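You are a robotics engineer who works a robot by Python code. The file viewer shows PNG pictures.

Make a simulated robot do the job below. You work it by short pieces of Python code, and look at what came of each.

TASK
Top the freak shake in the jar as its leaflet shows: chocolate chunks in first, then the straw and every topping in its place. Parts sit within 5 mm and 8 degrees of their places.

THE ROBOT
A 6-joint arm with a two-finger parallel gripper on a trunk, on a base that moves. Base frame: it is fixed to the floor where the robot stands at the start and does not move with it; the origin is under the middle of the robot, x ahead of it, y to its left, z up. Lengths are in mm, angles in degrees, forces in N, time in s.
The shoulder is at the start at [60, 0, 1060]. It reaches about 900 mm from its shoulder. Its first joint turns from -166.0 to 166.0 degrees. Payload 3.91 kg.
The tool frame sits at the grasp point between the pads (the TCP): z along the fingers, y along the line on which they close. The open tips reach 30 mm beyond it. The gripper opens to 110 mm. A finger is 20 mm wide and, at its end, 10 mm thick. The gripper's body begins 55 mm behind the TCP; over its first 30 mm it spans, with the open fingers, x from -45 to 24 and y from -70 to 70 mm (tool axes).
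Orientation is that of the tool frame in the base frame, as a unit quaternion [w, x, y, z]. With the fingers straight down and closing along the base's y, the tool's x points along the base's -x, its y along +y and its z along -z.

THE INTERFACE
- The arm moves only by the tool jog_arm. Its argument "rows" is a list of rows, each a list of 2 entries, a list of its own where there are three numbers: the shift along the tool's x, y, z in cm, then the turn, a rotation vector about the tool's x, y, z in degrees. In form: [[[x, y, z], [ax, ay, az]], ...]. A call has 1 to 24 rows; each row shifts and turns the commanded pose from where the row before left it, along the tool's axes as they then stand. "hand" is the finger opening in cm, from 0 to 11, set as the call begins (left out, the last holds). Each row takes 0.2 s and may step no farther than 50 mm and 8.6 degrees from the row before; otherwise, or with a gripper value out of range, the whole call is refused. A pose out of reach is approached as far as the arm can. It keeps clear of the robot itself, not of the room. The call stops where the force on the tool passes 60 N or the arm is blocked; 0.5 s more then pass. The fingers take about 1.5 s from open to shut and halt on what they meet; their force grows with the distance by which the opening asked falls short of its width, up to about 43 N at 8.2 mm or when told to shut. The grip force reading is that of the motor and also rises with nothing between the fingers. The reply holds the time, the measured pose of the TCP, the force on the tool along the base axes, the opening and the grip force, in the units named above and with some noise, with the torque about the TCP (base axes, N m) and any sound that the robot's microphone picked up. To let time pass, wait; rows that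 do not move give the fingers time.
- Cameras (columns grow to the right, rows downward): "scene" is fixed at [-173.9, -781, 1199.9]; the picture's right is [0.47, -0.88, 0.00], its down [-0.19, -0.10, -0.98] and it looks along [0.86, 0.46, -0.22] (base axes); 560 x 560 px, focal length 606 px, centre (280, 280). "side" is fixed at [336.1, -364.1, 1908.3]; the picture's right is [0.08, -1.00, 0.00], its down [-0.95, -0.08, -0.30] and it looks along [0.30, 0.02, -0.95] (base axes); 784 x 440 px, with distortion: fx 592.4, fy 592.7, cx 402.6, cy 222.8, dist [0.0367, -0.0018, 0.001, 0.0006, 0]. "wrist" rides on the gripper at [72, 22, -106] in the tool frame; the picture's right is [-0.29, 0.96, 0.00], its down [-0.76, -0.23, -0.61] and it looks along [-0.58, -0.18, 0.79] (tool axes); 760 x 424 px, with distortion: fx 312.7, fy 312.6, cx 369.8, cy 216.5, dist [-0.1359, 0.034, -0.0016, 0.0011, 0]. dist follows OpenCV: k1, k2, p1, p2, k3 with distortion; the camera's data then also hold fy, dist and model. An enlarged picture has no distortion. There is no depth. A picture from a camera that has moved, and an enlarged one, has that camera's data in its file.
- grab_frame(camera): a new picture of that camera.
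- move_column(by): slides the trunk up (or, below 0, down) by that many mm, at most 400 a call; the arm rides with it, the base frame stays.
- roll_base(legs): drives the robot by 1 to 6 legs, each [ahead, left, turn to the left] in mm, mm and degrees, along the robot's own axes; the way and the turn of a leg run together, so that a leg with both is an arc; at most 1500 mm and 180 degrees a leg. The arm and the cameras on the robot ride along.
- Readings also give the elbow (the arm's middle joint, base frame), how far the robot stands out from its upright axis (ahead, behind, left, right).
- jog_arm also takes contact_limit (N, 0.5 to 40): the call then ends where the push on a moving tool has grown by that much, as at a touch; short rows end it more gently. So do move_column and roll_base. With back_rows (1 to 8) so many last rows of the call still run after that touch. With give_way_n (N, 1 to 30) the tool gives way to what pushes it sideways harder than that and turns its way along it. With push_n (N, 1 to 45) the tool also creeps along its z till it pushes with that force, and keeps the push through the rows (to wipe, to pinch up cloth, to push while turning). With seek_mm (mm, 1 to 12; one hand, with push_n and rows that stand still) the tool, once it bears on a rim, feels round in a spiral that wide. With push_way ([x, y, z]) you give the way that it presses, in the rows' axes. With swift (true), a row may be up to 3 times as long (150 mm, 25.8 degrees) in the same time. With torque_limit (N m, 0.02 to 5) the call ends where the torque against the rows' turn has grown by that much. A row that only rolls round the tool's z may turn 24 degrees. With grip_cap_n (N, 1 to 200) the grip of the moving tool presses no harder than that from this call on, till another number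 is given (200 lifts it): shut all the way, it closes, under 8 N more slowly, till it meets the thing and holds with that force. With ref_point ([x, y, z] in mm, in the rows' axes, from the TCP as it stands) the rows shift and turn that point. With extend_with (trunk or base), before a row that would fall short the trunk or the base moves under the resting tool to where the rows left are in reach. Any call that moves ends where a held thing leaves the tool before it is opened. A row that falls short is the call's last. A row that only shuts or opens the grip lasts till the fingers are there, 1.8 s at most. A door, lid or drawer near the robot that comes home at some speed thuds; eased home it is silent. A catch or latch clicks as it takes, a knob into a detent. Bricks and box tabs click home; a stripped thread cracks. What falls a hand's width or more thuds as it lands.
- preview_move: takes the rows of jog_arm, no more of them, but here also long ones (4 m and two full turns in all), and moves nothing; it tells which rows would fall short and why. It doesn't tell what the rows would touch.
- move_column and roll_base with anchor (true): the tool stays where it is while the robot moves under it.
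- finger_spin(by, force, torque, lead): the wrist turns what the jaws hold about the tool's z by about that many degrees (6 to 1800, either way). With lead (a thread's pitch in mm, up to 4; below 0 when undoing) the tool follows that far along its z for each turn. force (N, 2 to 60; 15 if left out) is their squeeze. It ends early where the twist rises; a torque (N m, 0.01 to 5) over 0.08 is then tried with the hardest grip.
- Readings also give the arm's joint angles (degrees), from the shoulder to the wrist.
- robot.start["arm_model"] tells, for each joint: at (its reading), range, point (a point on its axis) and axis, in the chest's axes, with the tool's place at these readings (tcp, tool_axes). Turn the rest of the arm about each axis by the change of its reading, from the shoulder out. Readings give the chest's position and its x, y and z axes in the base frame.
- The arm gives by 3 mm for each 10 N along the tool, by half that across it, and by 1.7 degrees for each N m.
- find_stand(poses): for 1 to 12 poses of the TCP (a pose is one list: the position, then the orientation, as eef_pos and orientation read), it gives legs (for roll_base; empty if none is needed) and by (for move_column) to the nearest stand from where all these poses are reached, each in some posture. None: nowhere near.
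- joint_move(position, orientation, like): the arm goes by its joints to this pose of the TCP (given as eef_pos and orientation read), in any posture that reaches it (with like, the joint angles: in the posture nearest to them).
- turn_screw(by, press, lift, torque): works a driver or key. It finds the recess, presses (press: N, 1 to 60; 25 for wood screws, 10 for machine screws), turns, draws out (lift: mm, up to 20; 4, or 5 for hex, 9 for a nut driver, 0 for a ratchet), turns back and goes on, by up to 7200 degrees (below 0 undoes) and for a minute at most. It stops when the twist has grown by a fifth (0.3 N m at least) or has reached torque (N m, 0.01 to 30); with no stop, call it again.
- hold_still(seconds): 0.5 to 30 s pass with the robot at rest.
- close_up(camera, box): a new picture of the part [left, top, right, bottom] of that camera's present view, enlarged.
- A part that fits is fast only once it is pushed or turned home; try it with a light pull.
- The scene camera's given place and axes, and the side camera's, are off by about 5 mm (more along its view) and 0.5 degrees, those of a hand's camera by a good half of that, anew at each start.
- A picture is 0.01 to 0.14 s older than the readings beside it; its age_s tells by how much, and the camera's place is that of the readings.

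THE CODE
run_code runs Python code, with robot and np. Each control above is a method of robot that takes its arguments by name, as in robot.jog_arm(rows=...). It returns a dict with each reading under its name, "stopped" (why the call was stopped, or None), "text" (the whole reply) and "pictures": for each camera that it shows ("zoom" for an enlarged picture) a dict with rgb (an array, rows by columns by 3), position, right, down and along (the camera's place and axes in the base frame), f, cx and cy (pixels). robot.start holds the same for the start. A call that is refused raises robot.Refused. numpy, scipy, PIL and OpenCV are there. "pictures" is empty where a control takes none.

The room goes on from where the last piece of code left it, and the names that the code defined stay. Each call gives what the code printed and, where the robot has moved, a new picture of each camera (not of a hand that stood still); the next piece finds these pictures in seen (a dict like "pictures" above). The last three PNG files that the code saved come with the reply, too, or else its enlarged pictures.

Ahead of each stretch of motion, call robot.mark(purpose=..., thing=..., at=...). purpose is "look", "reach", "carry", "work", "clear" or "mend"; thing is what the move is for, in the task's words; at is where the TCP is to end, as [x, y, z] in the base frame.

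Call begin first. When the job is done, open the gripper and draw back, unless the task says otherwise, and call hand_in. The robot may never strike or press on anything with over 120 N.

Request:
begin()

```text
The code runs in /workdir/runs/start0.
clock: 0.0
eef_pos: [232.3, -323.0, 1150.1]
orientation: [0.0, 0.0, 1.0, 0.0]
force: [0.1, -0.2, -0.8]
wrist_torque: [0.01, 0.01, -0.02]
grip_width: 109.9
grasp_force: 0.0
joint angles: [62.1, 10.3, 0.0, 86.2, 0.0, 83.6, -62.1]
elbow: [74.9, -29.5, 1422.1]
trunk travel left (down, up): [-500.0, 90.0]
robot x, y, heading: [-0.1, -1.7, 0.1]
stands out: [296.0, 296.0, 296.0, 393.0]
chest position: [-0.8, -0.1, 1060.6]
chest axes: [[1.0, 0.0, 0.0], [0.0, 1.0, 0.0001], [0.0, -0.0001, 1.0]]
at 0 s; pictures: scene, wrist, side
```

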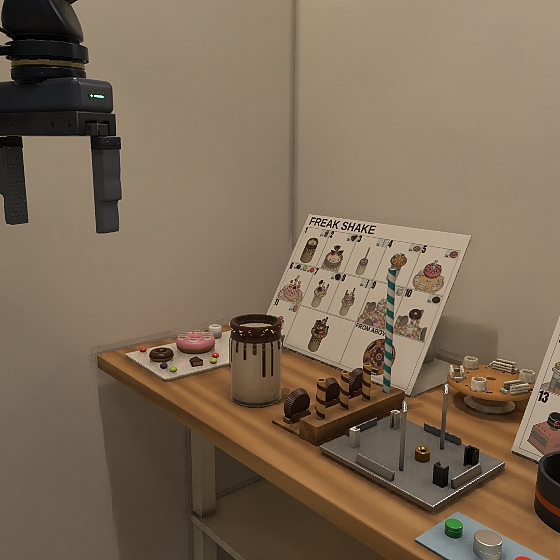

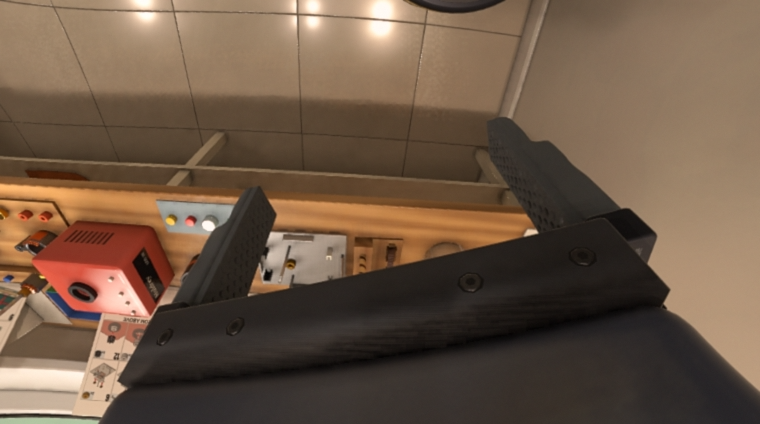

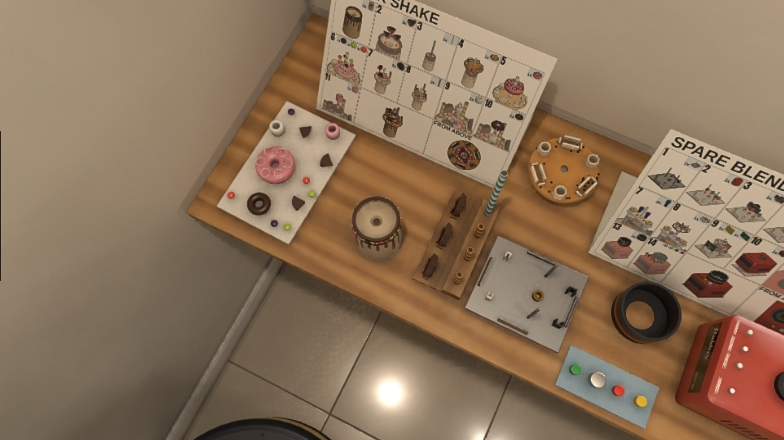

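```python
import numpy as np, cv2
from PIL import Image
print(robot.start.keys())
print(robot.start['arm_model'])
for c,p in robot.start['pictures'].items():
    print(c,{k:(v if k!='rgb' else v.shape) for k,v in p.items()})
def cu(cam,box,name):
    r=robot.close_up(camera=cam,box=box)
    p=r['pictures']['zoom']
    Image.fromarray(p['rgb']).save(name+'.png')
    return p
z1=cu('scene',[265,205,475,405],'a1')
z2=cu('side',[310,0,560,195],'a2')
print({k:(v if k!='rgb' else v.shape) for k,v in z1.items()})
print({k:(v if k!='rgb' else v.shape) for k,v in z2.items()})
```

```text
dict_keys(['stopped', 'text', 'clock', 'eef_pos', 'orientation', 'force', 'wrist_torque', 'grip_width', 'grasp_force', 'joint angles', 'elbow', 'trunk travel left (down, up)', 'robot x, y, heading', 'stands out', 'chest position', 'chest axes', 'pictures', 'arm_model'])
{'at': [62.06, 10.25, 0.0, 86.15, 0.0, 83.6, -62.06], 'range': [[-164.0, 164.0], [-84.0, 118.0], [0.0, 0.0], [2.0, 152.0], [-164.0, 164.0], [-115.0, 115.0], [-172.0, 172.0]], 'point': [[60.0, 0.1, -165.5], [60.0, 0.1, 0.2], [69.1, -17.0, 107.6], [76.5, -31.0, 363.7], [125.0, -122.4, 321.9], [231.4, -323.0, 296.4], [231.4, -323.0, 226.4]], 'axis': [[0.0, -0.0001, -1.0], [0.8835, 0.4685, 0.0], [0.0, 0.0, 0.0], [0.8835, 0.4685, 0.0], [0.4656, -0.878, -0.1114], [0.8834, 0.4685, -0.0001], [-0.0001, -0.0001, -1.0]], 'slides': [False, False, False, False, False, False, False], 'tcp': [231.4, -323.0, 91.4], 'tool_axes': [[-1.0, 0.0001, 0.0001], [0.0001, 1.0, -0.0001], [-0.0001, -0.0001, -1.0]]}
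scene {'position': array([-173.9, -781. , 1199.9]), 'right': array([ 0.4743, -0.8804,  0.    ]), 'down': array([-0.1921, -0.1035, -0.9759]), 'along': array([ 0.8591,  0.4629, -0.2182]), 'f': 606.1, 'cx': 280.0, 'cy': 280.0, 'age_s': 0.023, 'rgb': (560, 560, 3)}
wrist {'position': array([ 157.3, -301.9, 1257.5]), 'right': array([0.2914, 0.9566, 0.0011]), 'down': array([ 0.7604, -0.2324,  0.6065]), 'along': array([ 0.5804, -0.1759, -0.7951]), 'f': 312.7, 'cx': 369.8, 'cy': 216.5, 'fy': 312.6, 'dist': array([-0.1359,  0.034 , -0.0016,  0.0011,  0.    ]), 'model': 'radial', 'age_s': 0.017, 'rgb': (424, 760, 3)}
side {'position': array([ 336.1, -364.1, 1908.3]), 'right': array([ 0.0796, -0.9968,  0.    ]), 'down': array([-0.9497, -0.0758, -0.3039]), 'along': array([ 0.303 ,  0.0242, -0.9527]), 'f': 592.4, 'cx': 402.6, 'cy': 222.8, 'fy': 592.7, 'dist': array([ 0.0367, -0.0018,  0.001 ,  0.0006,  0.    ]), 'model': 'radial', 'age_s': 0.04, 'rgb': (440, 784, 3)}
{'position': array([-173.9, -781. , 1199.9]), 'right': array([ 0.4743, -0.8804,  0.    ]), 'down': array([-0.1921, -0.1035, -0.9759]), 'along': array([ 0.8591,  0.4629, -0.2182]), 'f': 1616.2, 'cx': 40.0, 'cy': 213.3, 'age_s': 0.023, 'rgb': (560, 560, 3)}
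{'position': array([ 336.1, -364.1, 1908.3]), 'right': array([ 0.0796, -0.9968,  0.    ]), 'down': array([-0.9497, -0.0758, -0.3039]), 'along': array([ 0.303 ,  0.0242, -0.9527]), 'f': 1354.5, 'cx': 318.3, 'cy': 506.9, 'age_s': 0.04, 'rgb': (443, 784, 3)}
at 0 s; pictures: a1.png, a2.png
```

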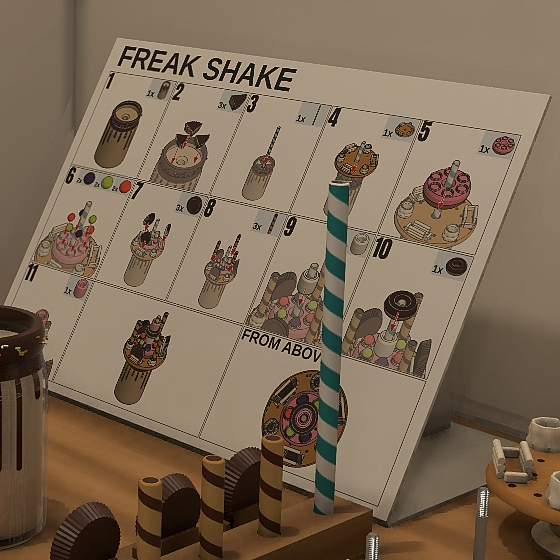

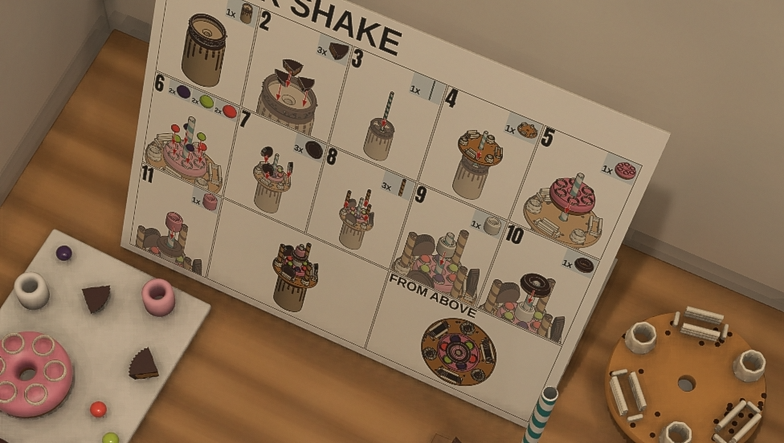

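```python
z=cu('side',[320,0,450,75],'a1')
z=cu('side',[430,30,560,120],'a2')
z=cu('side',[320,45,450,130],'a3')
```

```text
at 0 s; pictures: a1.png, a2.png, a3.png
```

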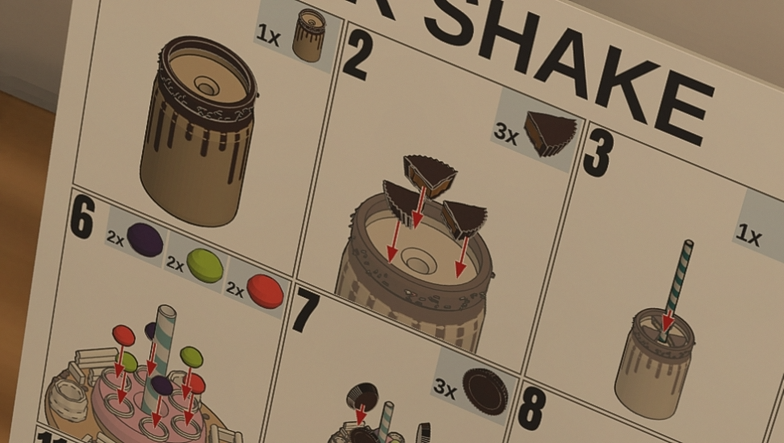

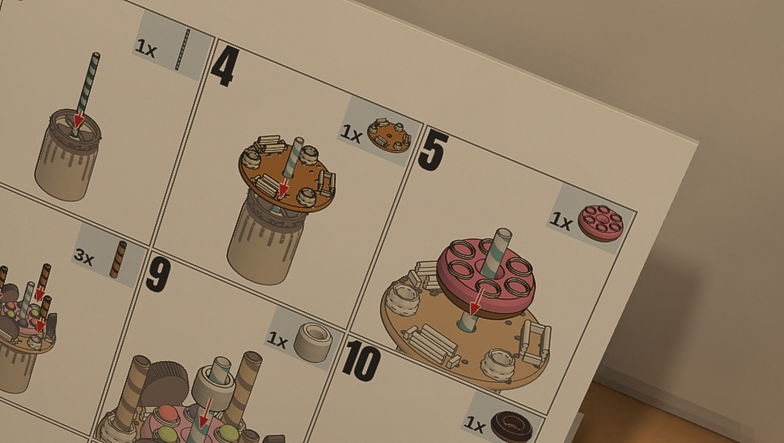

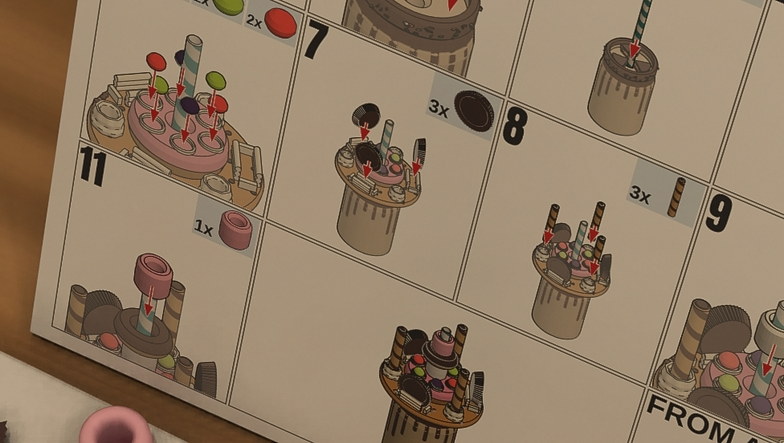

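```python
z=cu('side',[425,85,530,145],'a1')
z=cu('side',[430,125,500,180],'a2')
z=cu('side',[360,95,430,145],'a3')
```

```text
at 0 s; pictures: a1.png, a2.png, a3.png
```

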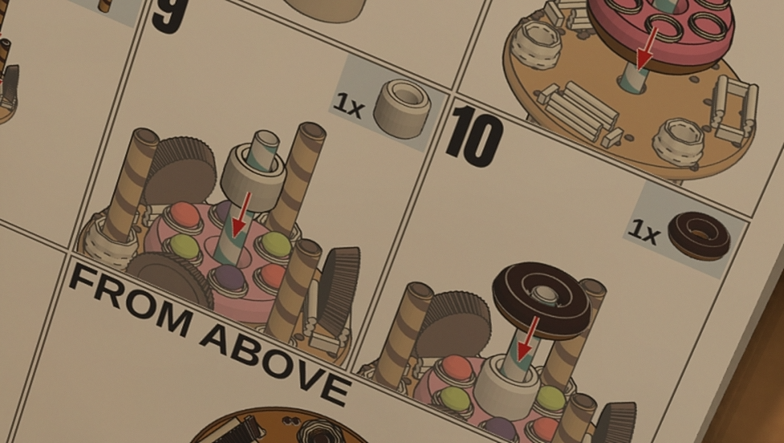

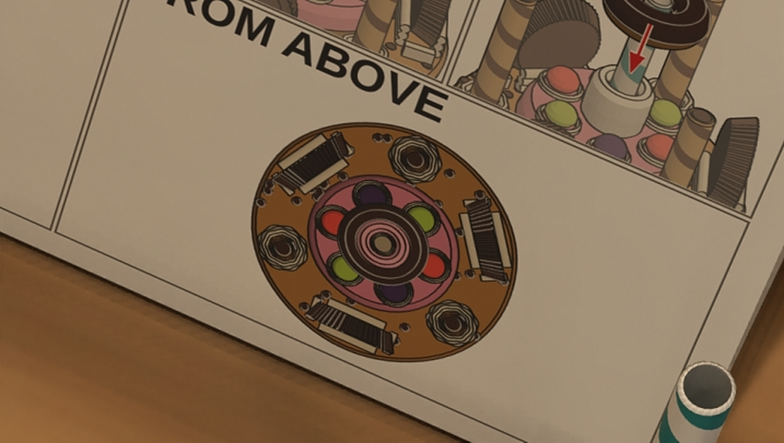

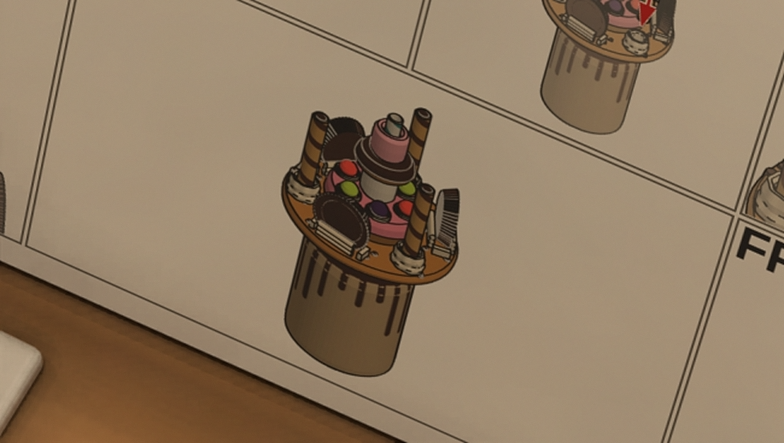

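```python
z=cu('side',[200,95,370,250],'a1')
z=cu('side',[335,160,525,305],'a2')
z=cu('side',[510,120,620,215],'a3')
```

```text
at 0 s; pictures: a1.png, a2.png, a3.png
```

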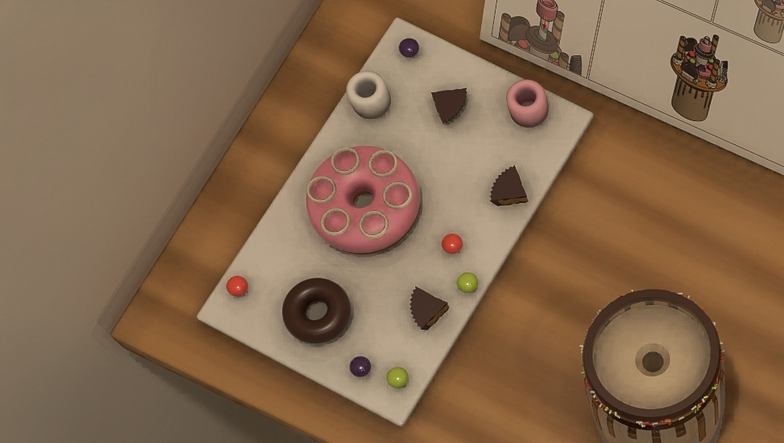

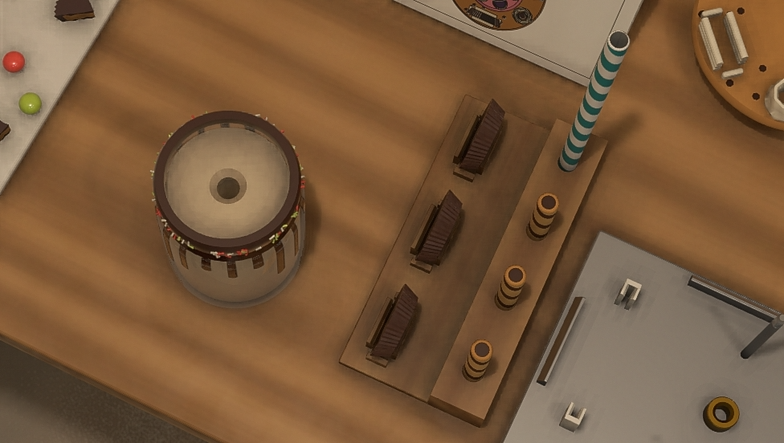

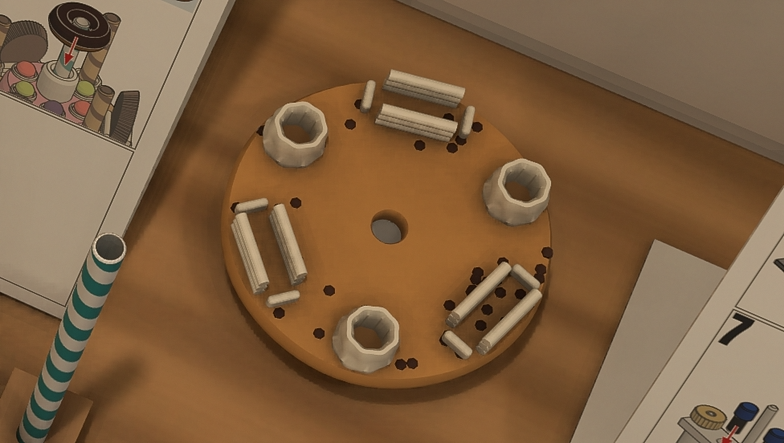

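```python
z=cu('scene',[120,290,240,410],'a1')
z=cu('scene',[210,300,330,420],'a2')
z=cu('scene',[270,320,410,460],'a3')
```

```text
at 0 s; pictures: a1.png, a2.png, a3.png
```

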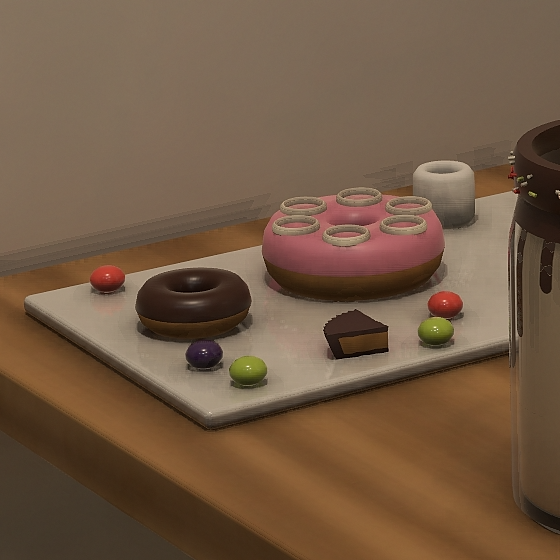

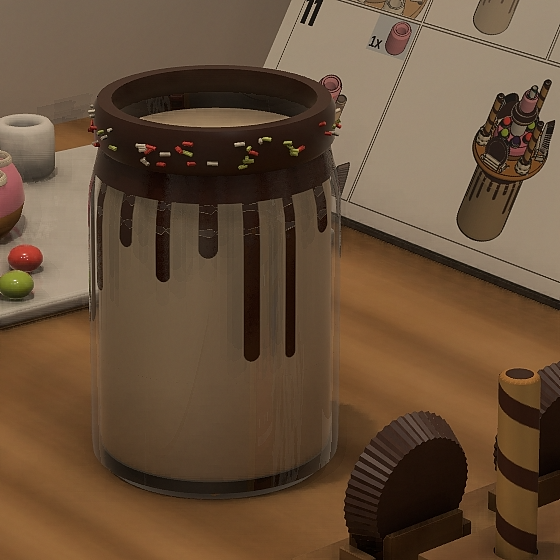

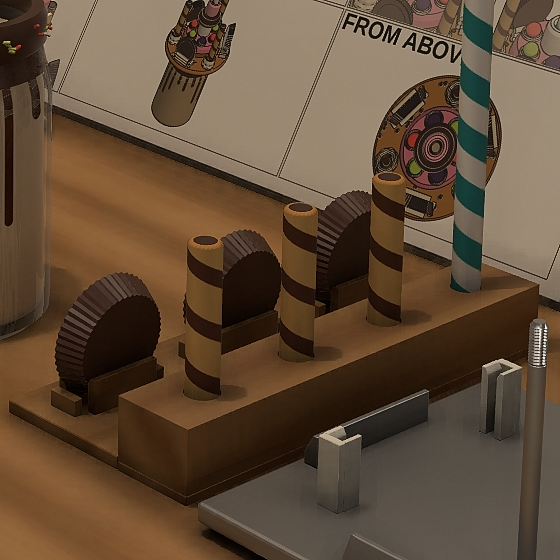

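```python
z=cu('scene',[440,330,540,430],'a1')
z=cu('scene',[345,310,425,390],'a2')
z=cu('scene',[295,215,385,305],'a3')
```

```text
at 0 s; pictures: a1.png, a2.png, a3.png
```

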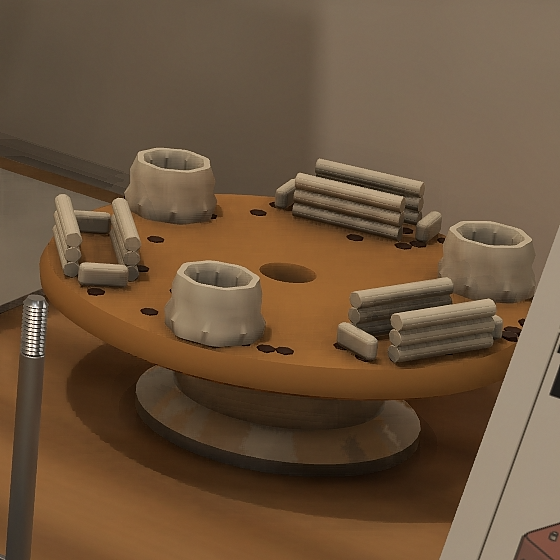

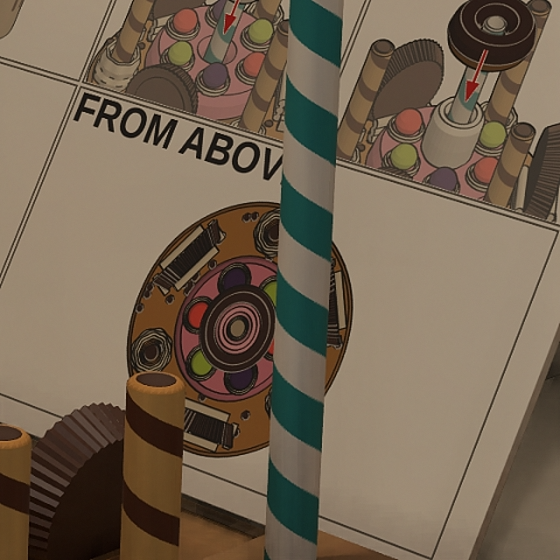

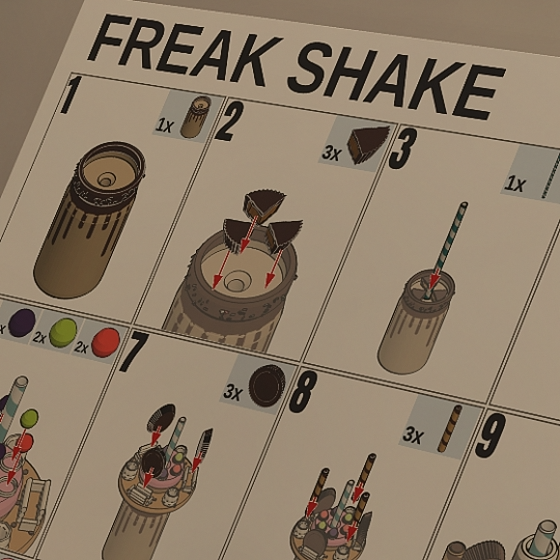

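```python
from scipy.spatial.transform import Rotation as Rot
from scipy.optimize import least_squares
import copy, pickle
np.set_printoptions(precision=2, suppress=True, linewidth=160)
def camR(p):
    M=np.array([p['right'],p['down'],p['along']],float)
    U,S,Vt=np.linalg.svd(M); return U@Vt
def Kd(p):
    K=np.array([[p['f'],0,p['cx']],[0,p.get('fy',p['f']),p['cy']],[0,0,1.]])
    d=np.array(p.get('dist',np.zeros(5)),float)
    return K,d
def ray(p,u,v):
    K,d=Kd(p)
    xy=cv2.undistortPointsIter(np.array([[[u,v]]],float),K,d,None,None,(cv2.TERM_CRITERIA_COUNT|cv2.TERM_CRITERIA_EPS,50,1e-9))[0,0]
    r=camR(p).T@np.array([xy[0],xy[1],1.]); return np.array(p['position'],float), r/np.linalg.norm(r)
def proj(p,X):
    X=np.atleast_2d(np.array(X,float)); K,d=Kd(p)
    Xc=(X-np.array(p['position']))@camR(p).T
    uv,_=cv2.projectPoints(Xc,np.zeros(3),np.zeros(3),K,d)
    return uv[:,0,:]
def onz(p,u,v,z):
    o,r=ray(p,u,v); return o+r*(z-o[2])/r[2]
def tri(*obs):
    A=np.zeros((3,3));b=np.zeros(3);rs=[]
    for p,u,v in obs:
        o,r=ray(p,u,v); M=np.eye(3)-np.outer(r,r); A+=M;b+=M@o;rs.append((o,M))
    X=np.linalg.solve(A,b)
    return X,np.array([np.linalg.norm(M@(X-o)) for o,M in rs])
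def cu(cam,box,name=None):
    r=robot.close_up(camera=cam,box=[float(b) for b in box])
    p=r['pictures']['zoom']
    if name: Image.fromarray(p['rgb']).save(name+'.png')
    return p
Z={}
Z['s_tray']=cu('side',[200,95,370,250]); Z['s_jar']=cu('side',[335,160,525,305]); Z['s_cook']=cu('side',[510,120,620,215])
Z['c_tray']=cu('scene',[120,290,240,410]); Z['c_jar']=cu('scene',[210,300,330,420]); Z['c_rack']=cu('scene',[270,320,410,460]); Z['c_cook']=cu('scene',[440,330,540,430])
Z['c_leaf']=cu('scene',[265,205,475,405]); Z['s_leaf']=cu('side',[310,0,560,195])
pairs={
'red1':(('s_tray',236.5,286),('c_tray',107.5,278)),
'pur1':(('s_tray',360,366),('c_tray',204,354)),
'grn1':(('s_tray',397.5,377.5),('c_tray',248,370)),
'red2':(('s_tray',452,243),('c_tray',445,304)),
'grn2':(('s_tray',467.5,282.5),('c_tray',436,331)),
'wmtop':(('s_tray',367,88),('c_tray',444,167)),
'ring_a':(('s_tray',373,223),('c_tray',346,234)),
'traycorner':(('s_tray',402,424),('c_tray',212,418)),
'traycorner2':(('s_tray',198,318),('c_tray',25,298)),
'jartop':(('s_jar',227.5,178),('c_jar',214,97)),
'w1':(('s_jar',481,349),('c_rack',205,241)),
'w2':(('s_jar',515,274),('c_rack',300,208)),
'w3':(('s_jar',547,202),('c_rack',389,177)),
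'strawtop':(('s_jar',618,41),('c_leaf',339,184)),
'cookhole':(('s_cook',389.5,226),('c_cook',288,273)),
'sockA':(('s_cook',303,122),('c_cook',174,158)),
'sockB':(('s_cook',373,327),('c_cook',216,274)),
'sockC':(('s_cook',525,180),('c_cook',490,234)),
'leafTR':(('s_leaf',670,133),('c_leaf',549,95)),
'rackc':(('s_jar',340,361),('c_rack',10,402)),
}
T={}
for k,(a,b) in pairs.items():
    X,e=tri((Z[a[0]],a[1],a[2]),(Z[b[0]],b[1],b[2])); T[k]=X; print(k,X,e)
```

```text
red1 [719.37  11.96 796.25] [1.86 1.86]
pur1 [668.33 -82.09 795.31] [2.01 2.01]
grn1 [ 662.14 -109.02  795.51] [1.98 1.98]
red2 [ 763.76 -133.43  795.2 ] [1.97 1.97]
grn2 [ 735.37 -148.12  794.91] [1.82 1.82]
wmtop [868.09 -62.43 817.26] [1.97 1.97]
ring_a [765.61 -81.59 817.46] [1.92 1.92]
traycorner [ 631.76 -114.91  787.21] [1.88 1.88]
traycorner2 [695.48  36.95 790.39] [2.2 2.2]
jartop [ 655.58 -290.51  915.75] [1.55 1.55]
w1 [ 578.   -444.94  868.37] [1.32 1.32]
w2 [ 624.99 -462.6   868.21] [1.46 1.46]
w3 [ 671.47 -480.09  868.2 ] [1.06 1.06]
strawtop [ 718.11 -498.36 1011.95] [0.71 0.71]
cookhole [ 817.87 -643.88  824.02] [1.69 1.69]
sockA [ 854.83 -603.04  840.92] [1.97 1.97]
sockB [ 764.85 -632.45  840.35] [2. 2.]
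sockC [ 836.31 -696.2   839.61] [1.92 1.92]
leafTR [ 918.6  -575.67 1043.55] [1.15 1.15]
rackc [ 582.17 -362.72  785.21] [1.95 1.95]
at 0 s; pictures: 025_zoom.png, 026_zoom.png, 027_zoom.png
```

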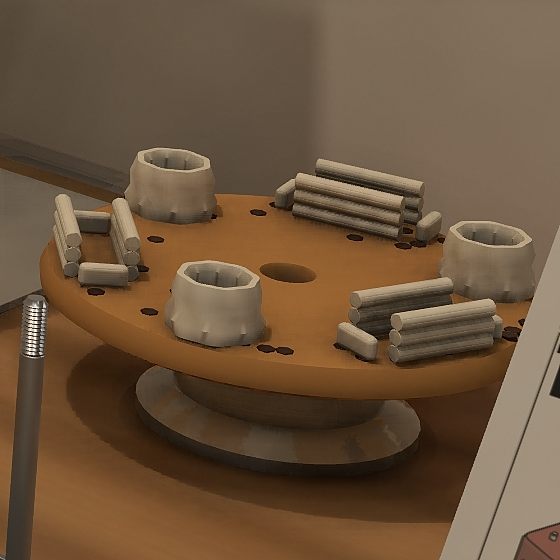

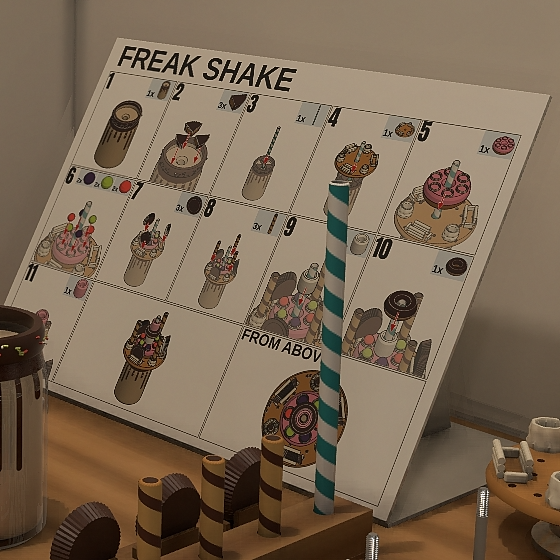

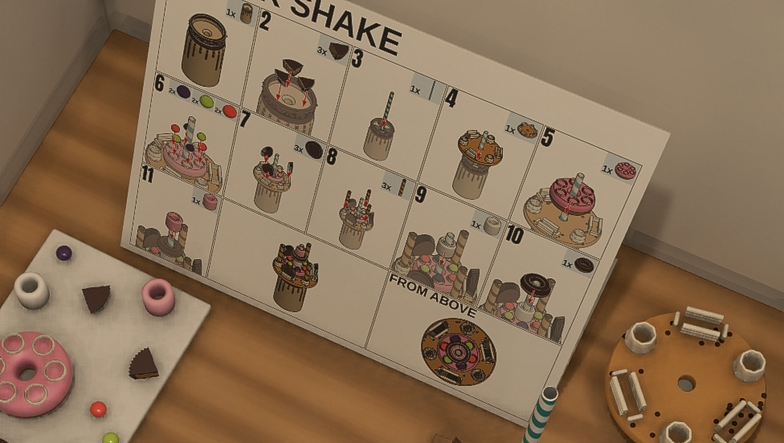

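```python
S0=robot.start['pictures']
def tiles(cam,box,zoom=6):
    W,H=(784,443) if cam=='side' else ((560,560) if cam=='scene' else (760,424))
    w,h=W/zoom,H/zoom
    nx=int(np.ceil((box[2]-box[0])/(w*0.9))); ny=int(np.ceil((box[3]-box[1])/(h*0.9)))
    out=[]
    for j in range(ny):
        for i in range(nx):
            l=box[0]+i*w*0.9; t=box[1]+j*h*0.9
            Hh=440 if cam=='side' else H
            l=min(l,W-w); t=min(t,Hh-h)
            out.append(cu(cam,[l,t,l+w,t+h]))
    return out
def ortho(ps,O,ex,ey,w,h,s):
    # plane image: pixel (i,j) -> O+ex*i/s+ey*j/s
    ii,jj=np.meshgrid(np.arange(int(w*s)),np.arange(int(h*s)))
    X=O+ii[...,None]/s*np.array(ex)+jj[...,None]/s*np.array(ey)
    acc=np.zeros(X.shape); ws=np.zeros(X.shape[:2])
    for p in ps:
        if 'dist' in p:
            uv=proj(p,X.reshape(-1,3)).reshape(X.shape[0],X.shape[1],2); u=uv[...,0]; v=uv[...,1]
        else:
            Xc=(X-np.array(p['position']))@camR(p).T
            u=Xc[...,0]/Xc[...,2]*p['f']+p['cx']; v=Xc[...,1]/Xc[...,2]*p.get('fy',p['f'])+p['cy']
        H,W=p['rgb'].shape[:2]
        m=np.clip(np.minimum(np.minimum(u-1,W-2-u),np.minimum(v-1,H-2-v)),0,20)
        im=cv2.remap(p['rgb'],u.astype(np.float32),v.astype(np.float32),cv2.INTER_CUBIC)
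        acc+=im*m[...,None]; ws+=m
    return (acc/np.maximum(ws,1e-6)[...,None]).clip(0,255).astype(np.uint8)
LS=tiles('side',[315,0,560,190]); LC=tiles('scene',[265,210,475,400])
lp=[((670,133),(549,95)),((641,164),(521,132)),((365,349),(199,438)),((389,269),(241,322)),((458,352),(304,419)),((259,11),(171,83)),((351,47),(249,95)),((454,89),(331,108)),((540,124),(421,119))]
P=[]
for a,b in lp:
    X,e=tri((Z['s_leaf'],*a),(Z['c_leaf'],*b)); print(X,e); P.append(X)
P=np.array(P); c=P.mean(0); U,S,Vt=np.linalg.svd(P-c); n=Vt[2]*np.sign(Vt[2][2]); print(n,S, np.degrees(np.arctan2(-n[1],-n[0])))
ex=np.cross([0,0,1],n); ex/=np.linalg.norm(ex); ey=np.cross(ex,n); print(ex,ey)
LEAF=(P[0],ex,ey,n)
O=P[0]-ex*430-ey*10
im=ortho(LS,O,ex,ey,440,320,3); Image.fromarray(im).save('a1.png')
```

```text
[ 918.6  -575.67 1043.55] [1.15 1.15]
[ 906.91 -560.82 1019.07] [0.38 0.38]
[ 842.29 -364.34  791.42] [1.58 1.58]
[ 882.41 -378.97  869.45] [2.15 2.15]
[ 831.6  -445.38  823.06] [1.56 1.56]
[1019.28 -260.97 1018.24] [2.36 2.36]
[ 994.02 -336.2  1016.74] [0.84 0.84]
[ 960.57 -415.4  1017.71] [3.18 3.18]
[ 936.93 -485.13 1017.42] [0.24 0.24]
[-0.81  0.3   0.5 ] [327.7  300.28   3.63] -20.57873987721911
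[-0.35 -0.94  0.  ] [-0.47  0.18 -0.87]
at 0 s; pictures: a1.png
```

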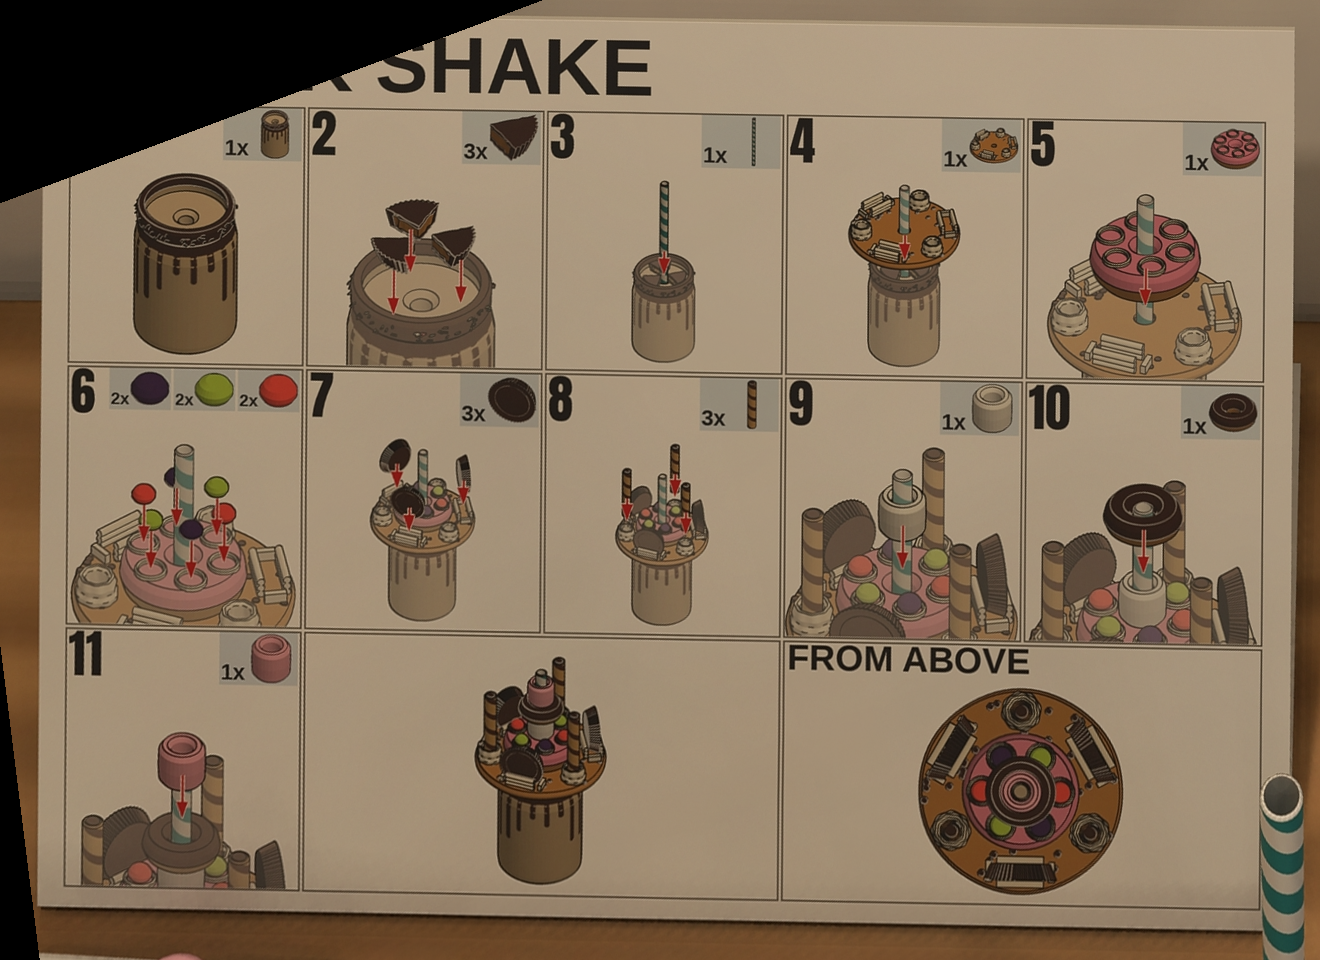

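```python
def leafcrop(ps,x0,y0,w,h,s,name,gain=1.4):
    im=ortho(ps,O+ex*x0/3+ey*y0/3,ex,ey,w/3,h/3,s)
    im=(255*(im/255.*gain).clip(0,1)**0.8).astype(np.uint8)
    Image.fromarray(im).save(name+'.png'); return im
leafcrop(LS,905,675,235,235,12,'a1')
leafcrop(LS,310,180,230,190,12,'a2')
leafcrop(LS,580,165,420,210,9,'a3');
```

```text
at 0 s; pictures: a1.png, a2.png, a3.png
```

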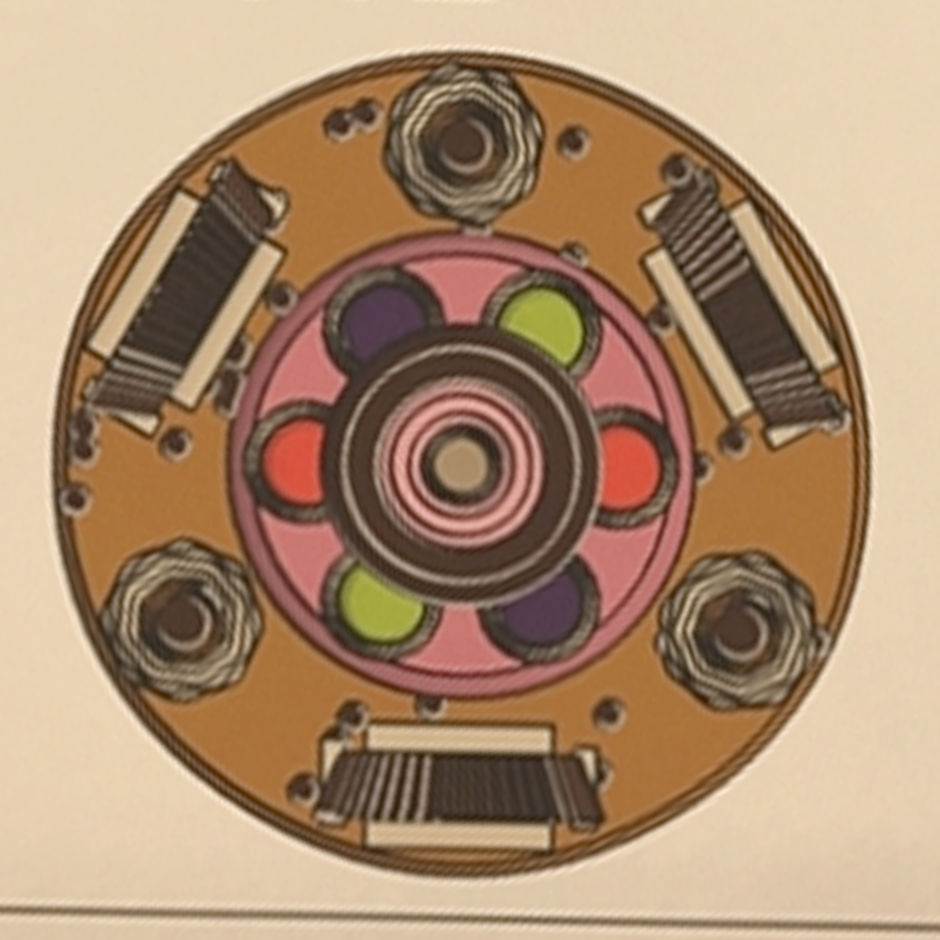

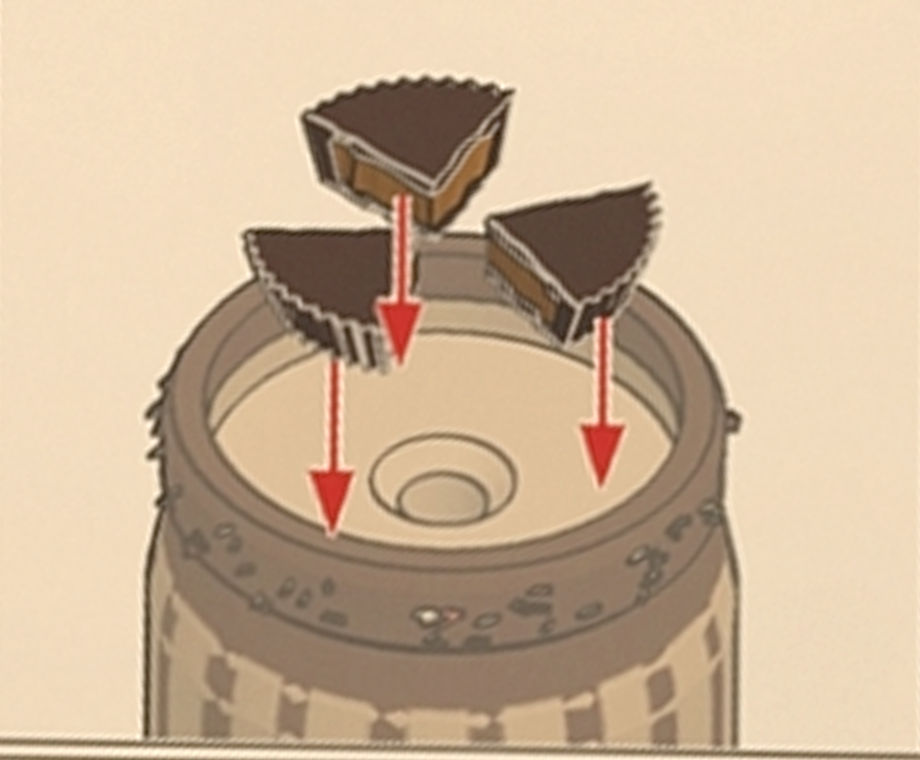

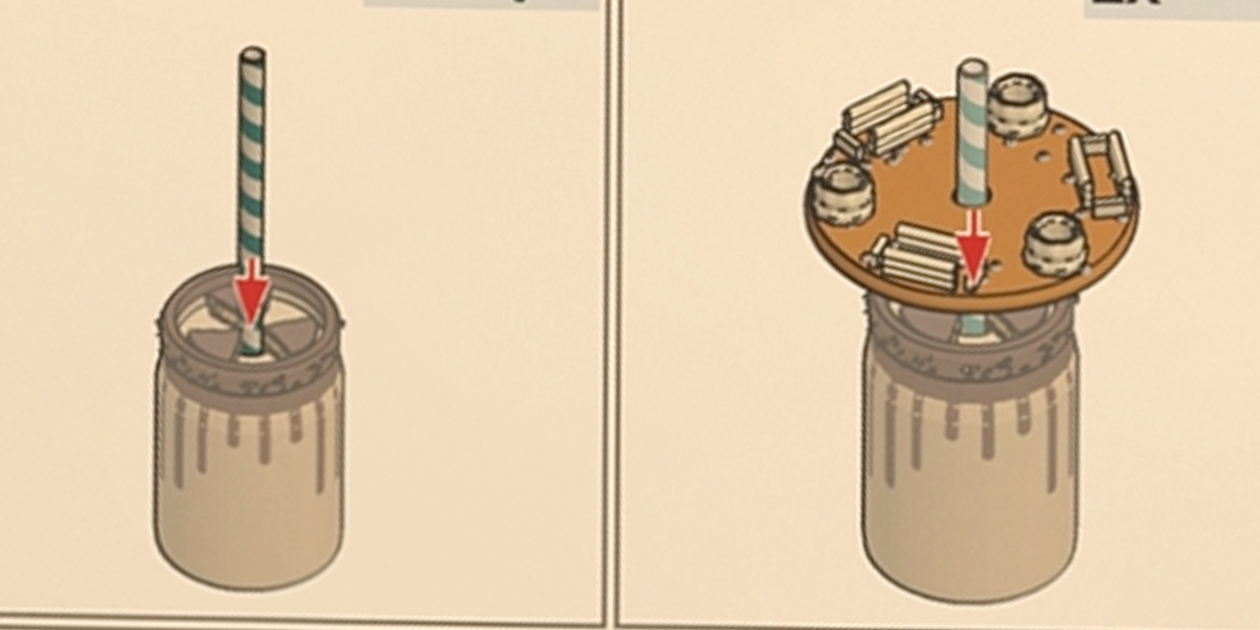

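```python
for i in range(4):
    r=robot.grab_frame(camera='wrist')
    print({k:v for k,v in r.items() if k not in('pictures','text')})
    p=r['pictures']['wrist']; print(p['position'],p['right'],p['down'],p['along'])
print(r['text'])
Z['c_grip']=cu('scene',[0,0,240,240],'a1')
Z['c_fing']=cu('scene',[40,120,160,240],'a2')
Z['w0']=r['pictures']['wrist']
print(proj(S0['scene'],[[232.3,-323,1150.1],[232.3,-323-55,1120.1],[232.3,-323+55,1120.1]]))
```

```text
{'stopped': None, 'taken': ''}
[ 157.3 -301.9 1257.5] [0.29 0.96 0.  ] [ 0.76 -0.23  0.61] [ 0.58 -0.18 -0.8 ]
{'stopped': None, 'taken': ''}
[ 157.3 -301.9 1257.5] [0.29 0.96 0.  ] [ 0.76 -0.23  0.61] [ 0.58 -0.18 -0.8 ]
{'stopped': None, 'taken': ''}
[ 157.3 -301.9 1257.5] [0.29 0.96 0.  ] [ 0.76 -0.23  0.61] [ 0.58 -0.18 -0.8 ]
{'stopped': None, 'taken': ''}
[ 157.3 -301.9 1257.5] [0.29 0.96 0.  ] [ 0.76 -0.23  0.61] [ 0.58 -0.18 -0.8 ]
taken
[[ 56.85 198.57]
 [102.3  234.11]
 [ 20.08 226.55]]
at 0 s; pictures: a1.png, a2.png
```

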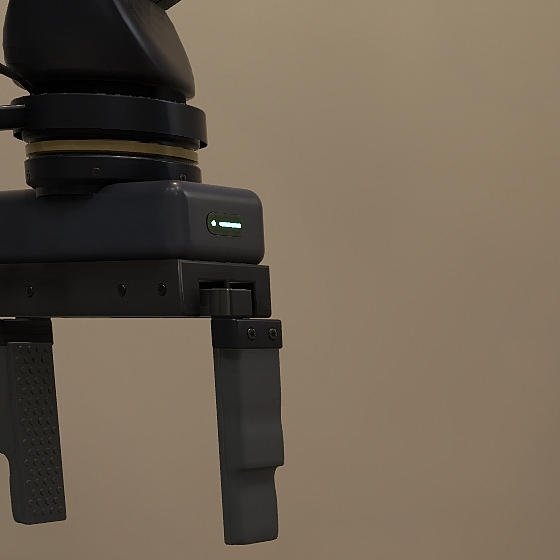

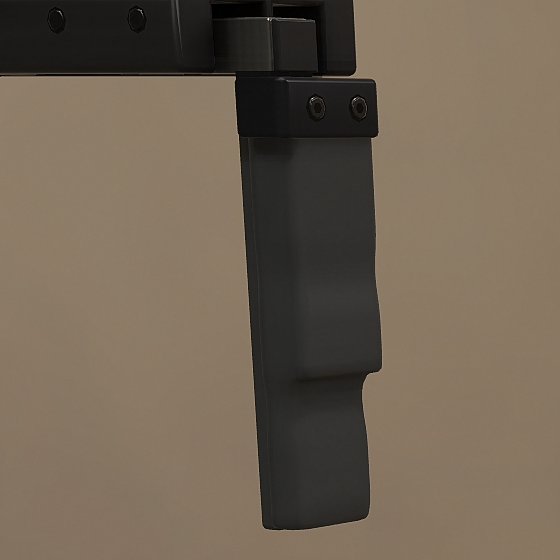

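```python
def onplane(p,u,v,P0,n):
    o,r=ray(p,u,v); return o+r*np.dot(np.array(P0)-o,n)/np.dot(r,n)
for uv in [(263,528),(305,528),(296,378),(322,380),(240,137),(278,137),(236,76),(180,75)]:
    print(uv,onplane(Z['c_fing'],*uv,[222.3,0,0],[1,0,0])-[232.3,-323,1150.1])
TS=tiles('side',[200,95,620,310])
def topview(ps,cx,cy,z,half,s,name=None,grid=10,gain=1.3,hw=None):
    hw=hw or half
    O=np.array([cx+half,cy+hw,z])
    im=ortho(ps,O,[0,-1,0],[-1,0,0],2*hw,2*half,s)
    im=(255*(im/255.*gain).clip(0,1)**0.8).astype(np.uint8).copy()
    if grid:
        for x in np.arange(np.ceil((cx-half)/grid)*grid,cx+half,grid):
            j=int(round((cx+half-x)*s)); cv2.line(im,(0,j),(8,j),(0,0,255),1); cv2.putText(im,'%d'%x,(10,j+4),0,0.35,(0,0,255),1)
            for y in np.arange(np.ceil((cy-hw)/grid)*grid,cy+hw,grid):
                i=int(round((cy+hw-y)*s)); cv2.circle(im,(i,j),1,(0,255,255),-1)
        for y in np.arange(np.ceil((cy-hw)/grid)*grid,cy+hw,grid):
            i=int(round((cy+hw-y)*s)); cv2.line(im,(i,0),(i,8),(0,0,255),1); cv2.putText(im,'%d'%y,(i-14,20),0,0.35,(0,0,255),1)
    if name: Image.fromarray(im).save(name+'.png')
    return im
topview(TS,780,-90,800,150,4,'a1',grid=20,hw=130)
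topview(TS,818,-644,824,90,6,'a2')
topview(TS,650,-420,815,110,5,'a3',hw=100);
```

```text
(263, 528) [-10.   -57.81 -27.64]
(305, 528) [-10.   -68.66 -26.91]
(296, 378) [-10.   -68.78   1.47]
(322, 380) [-10.   -75.29   1.38]
(240, 137) [-10.   -58.58  45.68]
(278, 137) [-10.   -68.1   45.71]
(236, 76) [-10.   -58.59  56.72]
(180, 75) [-10.   -44.34  56.99]
at 0 s; pictures: a1.png, a2.png, a3.png
```

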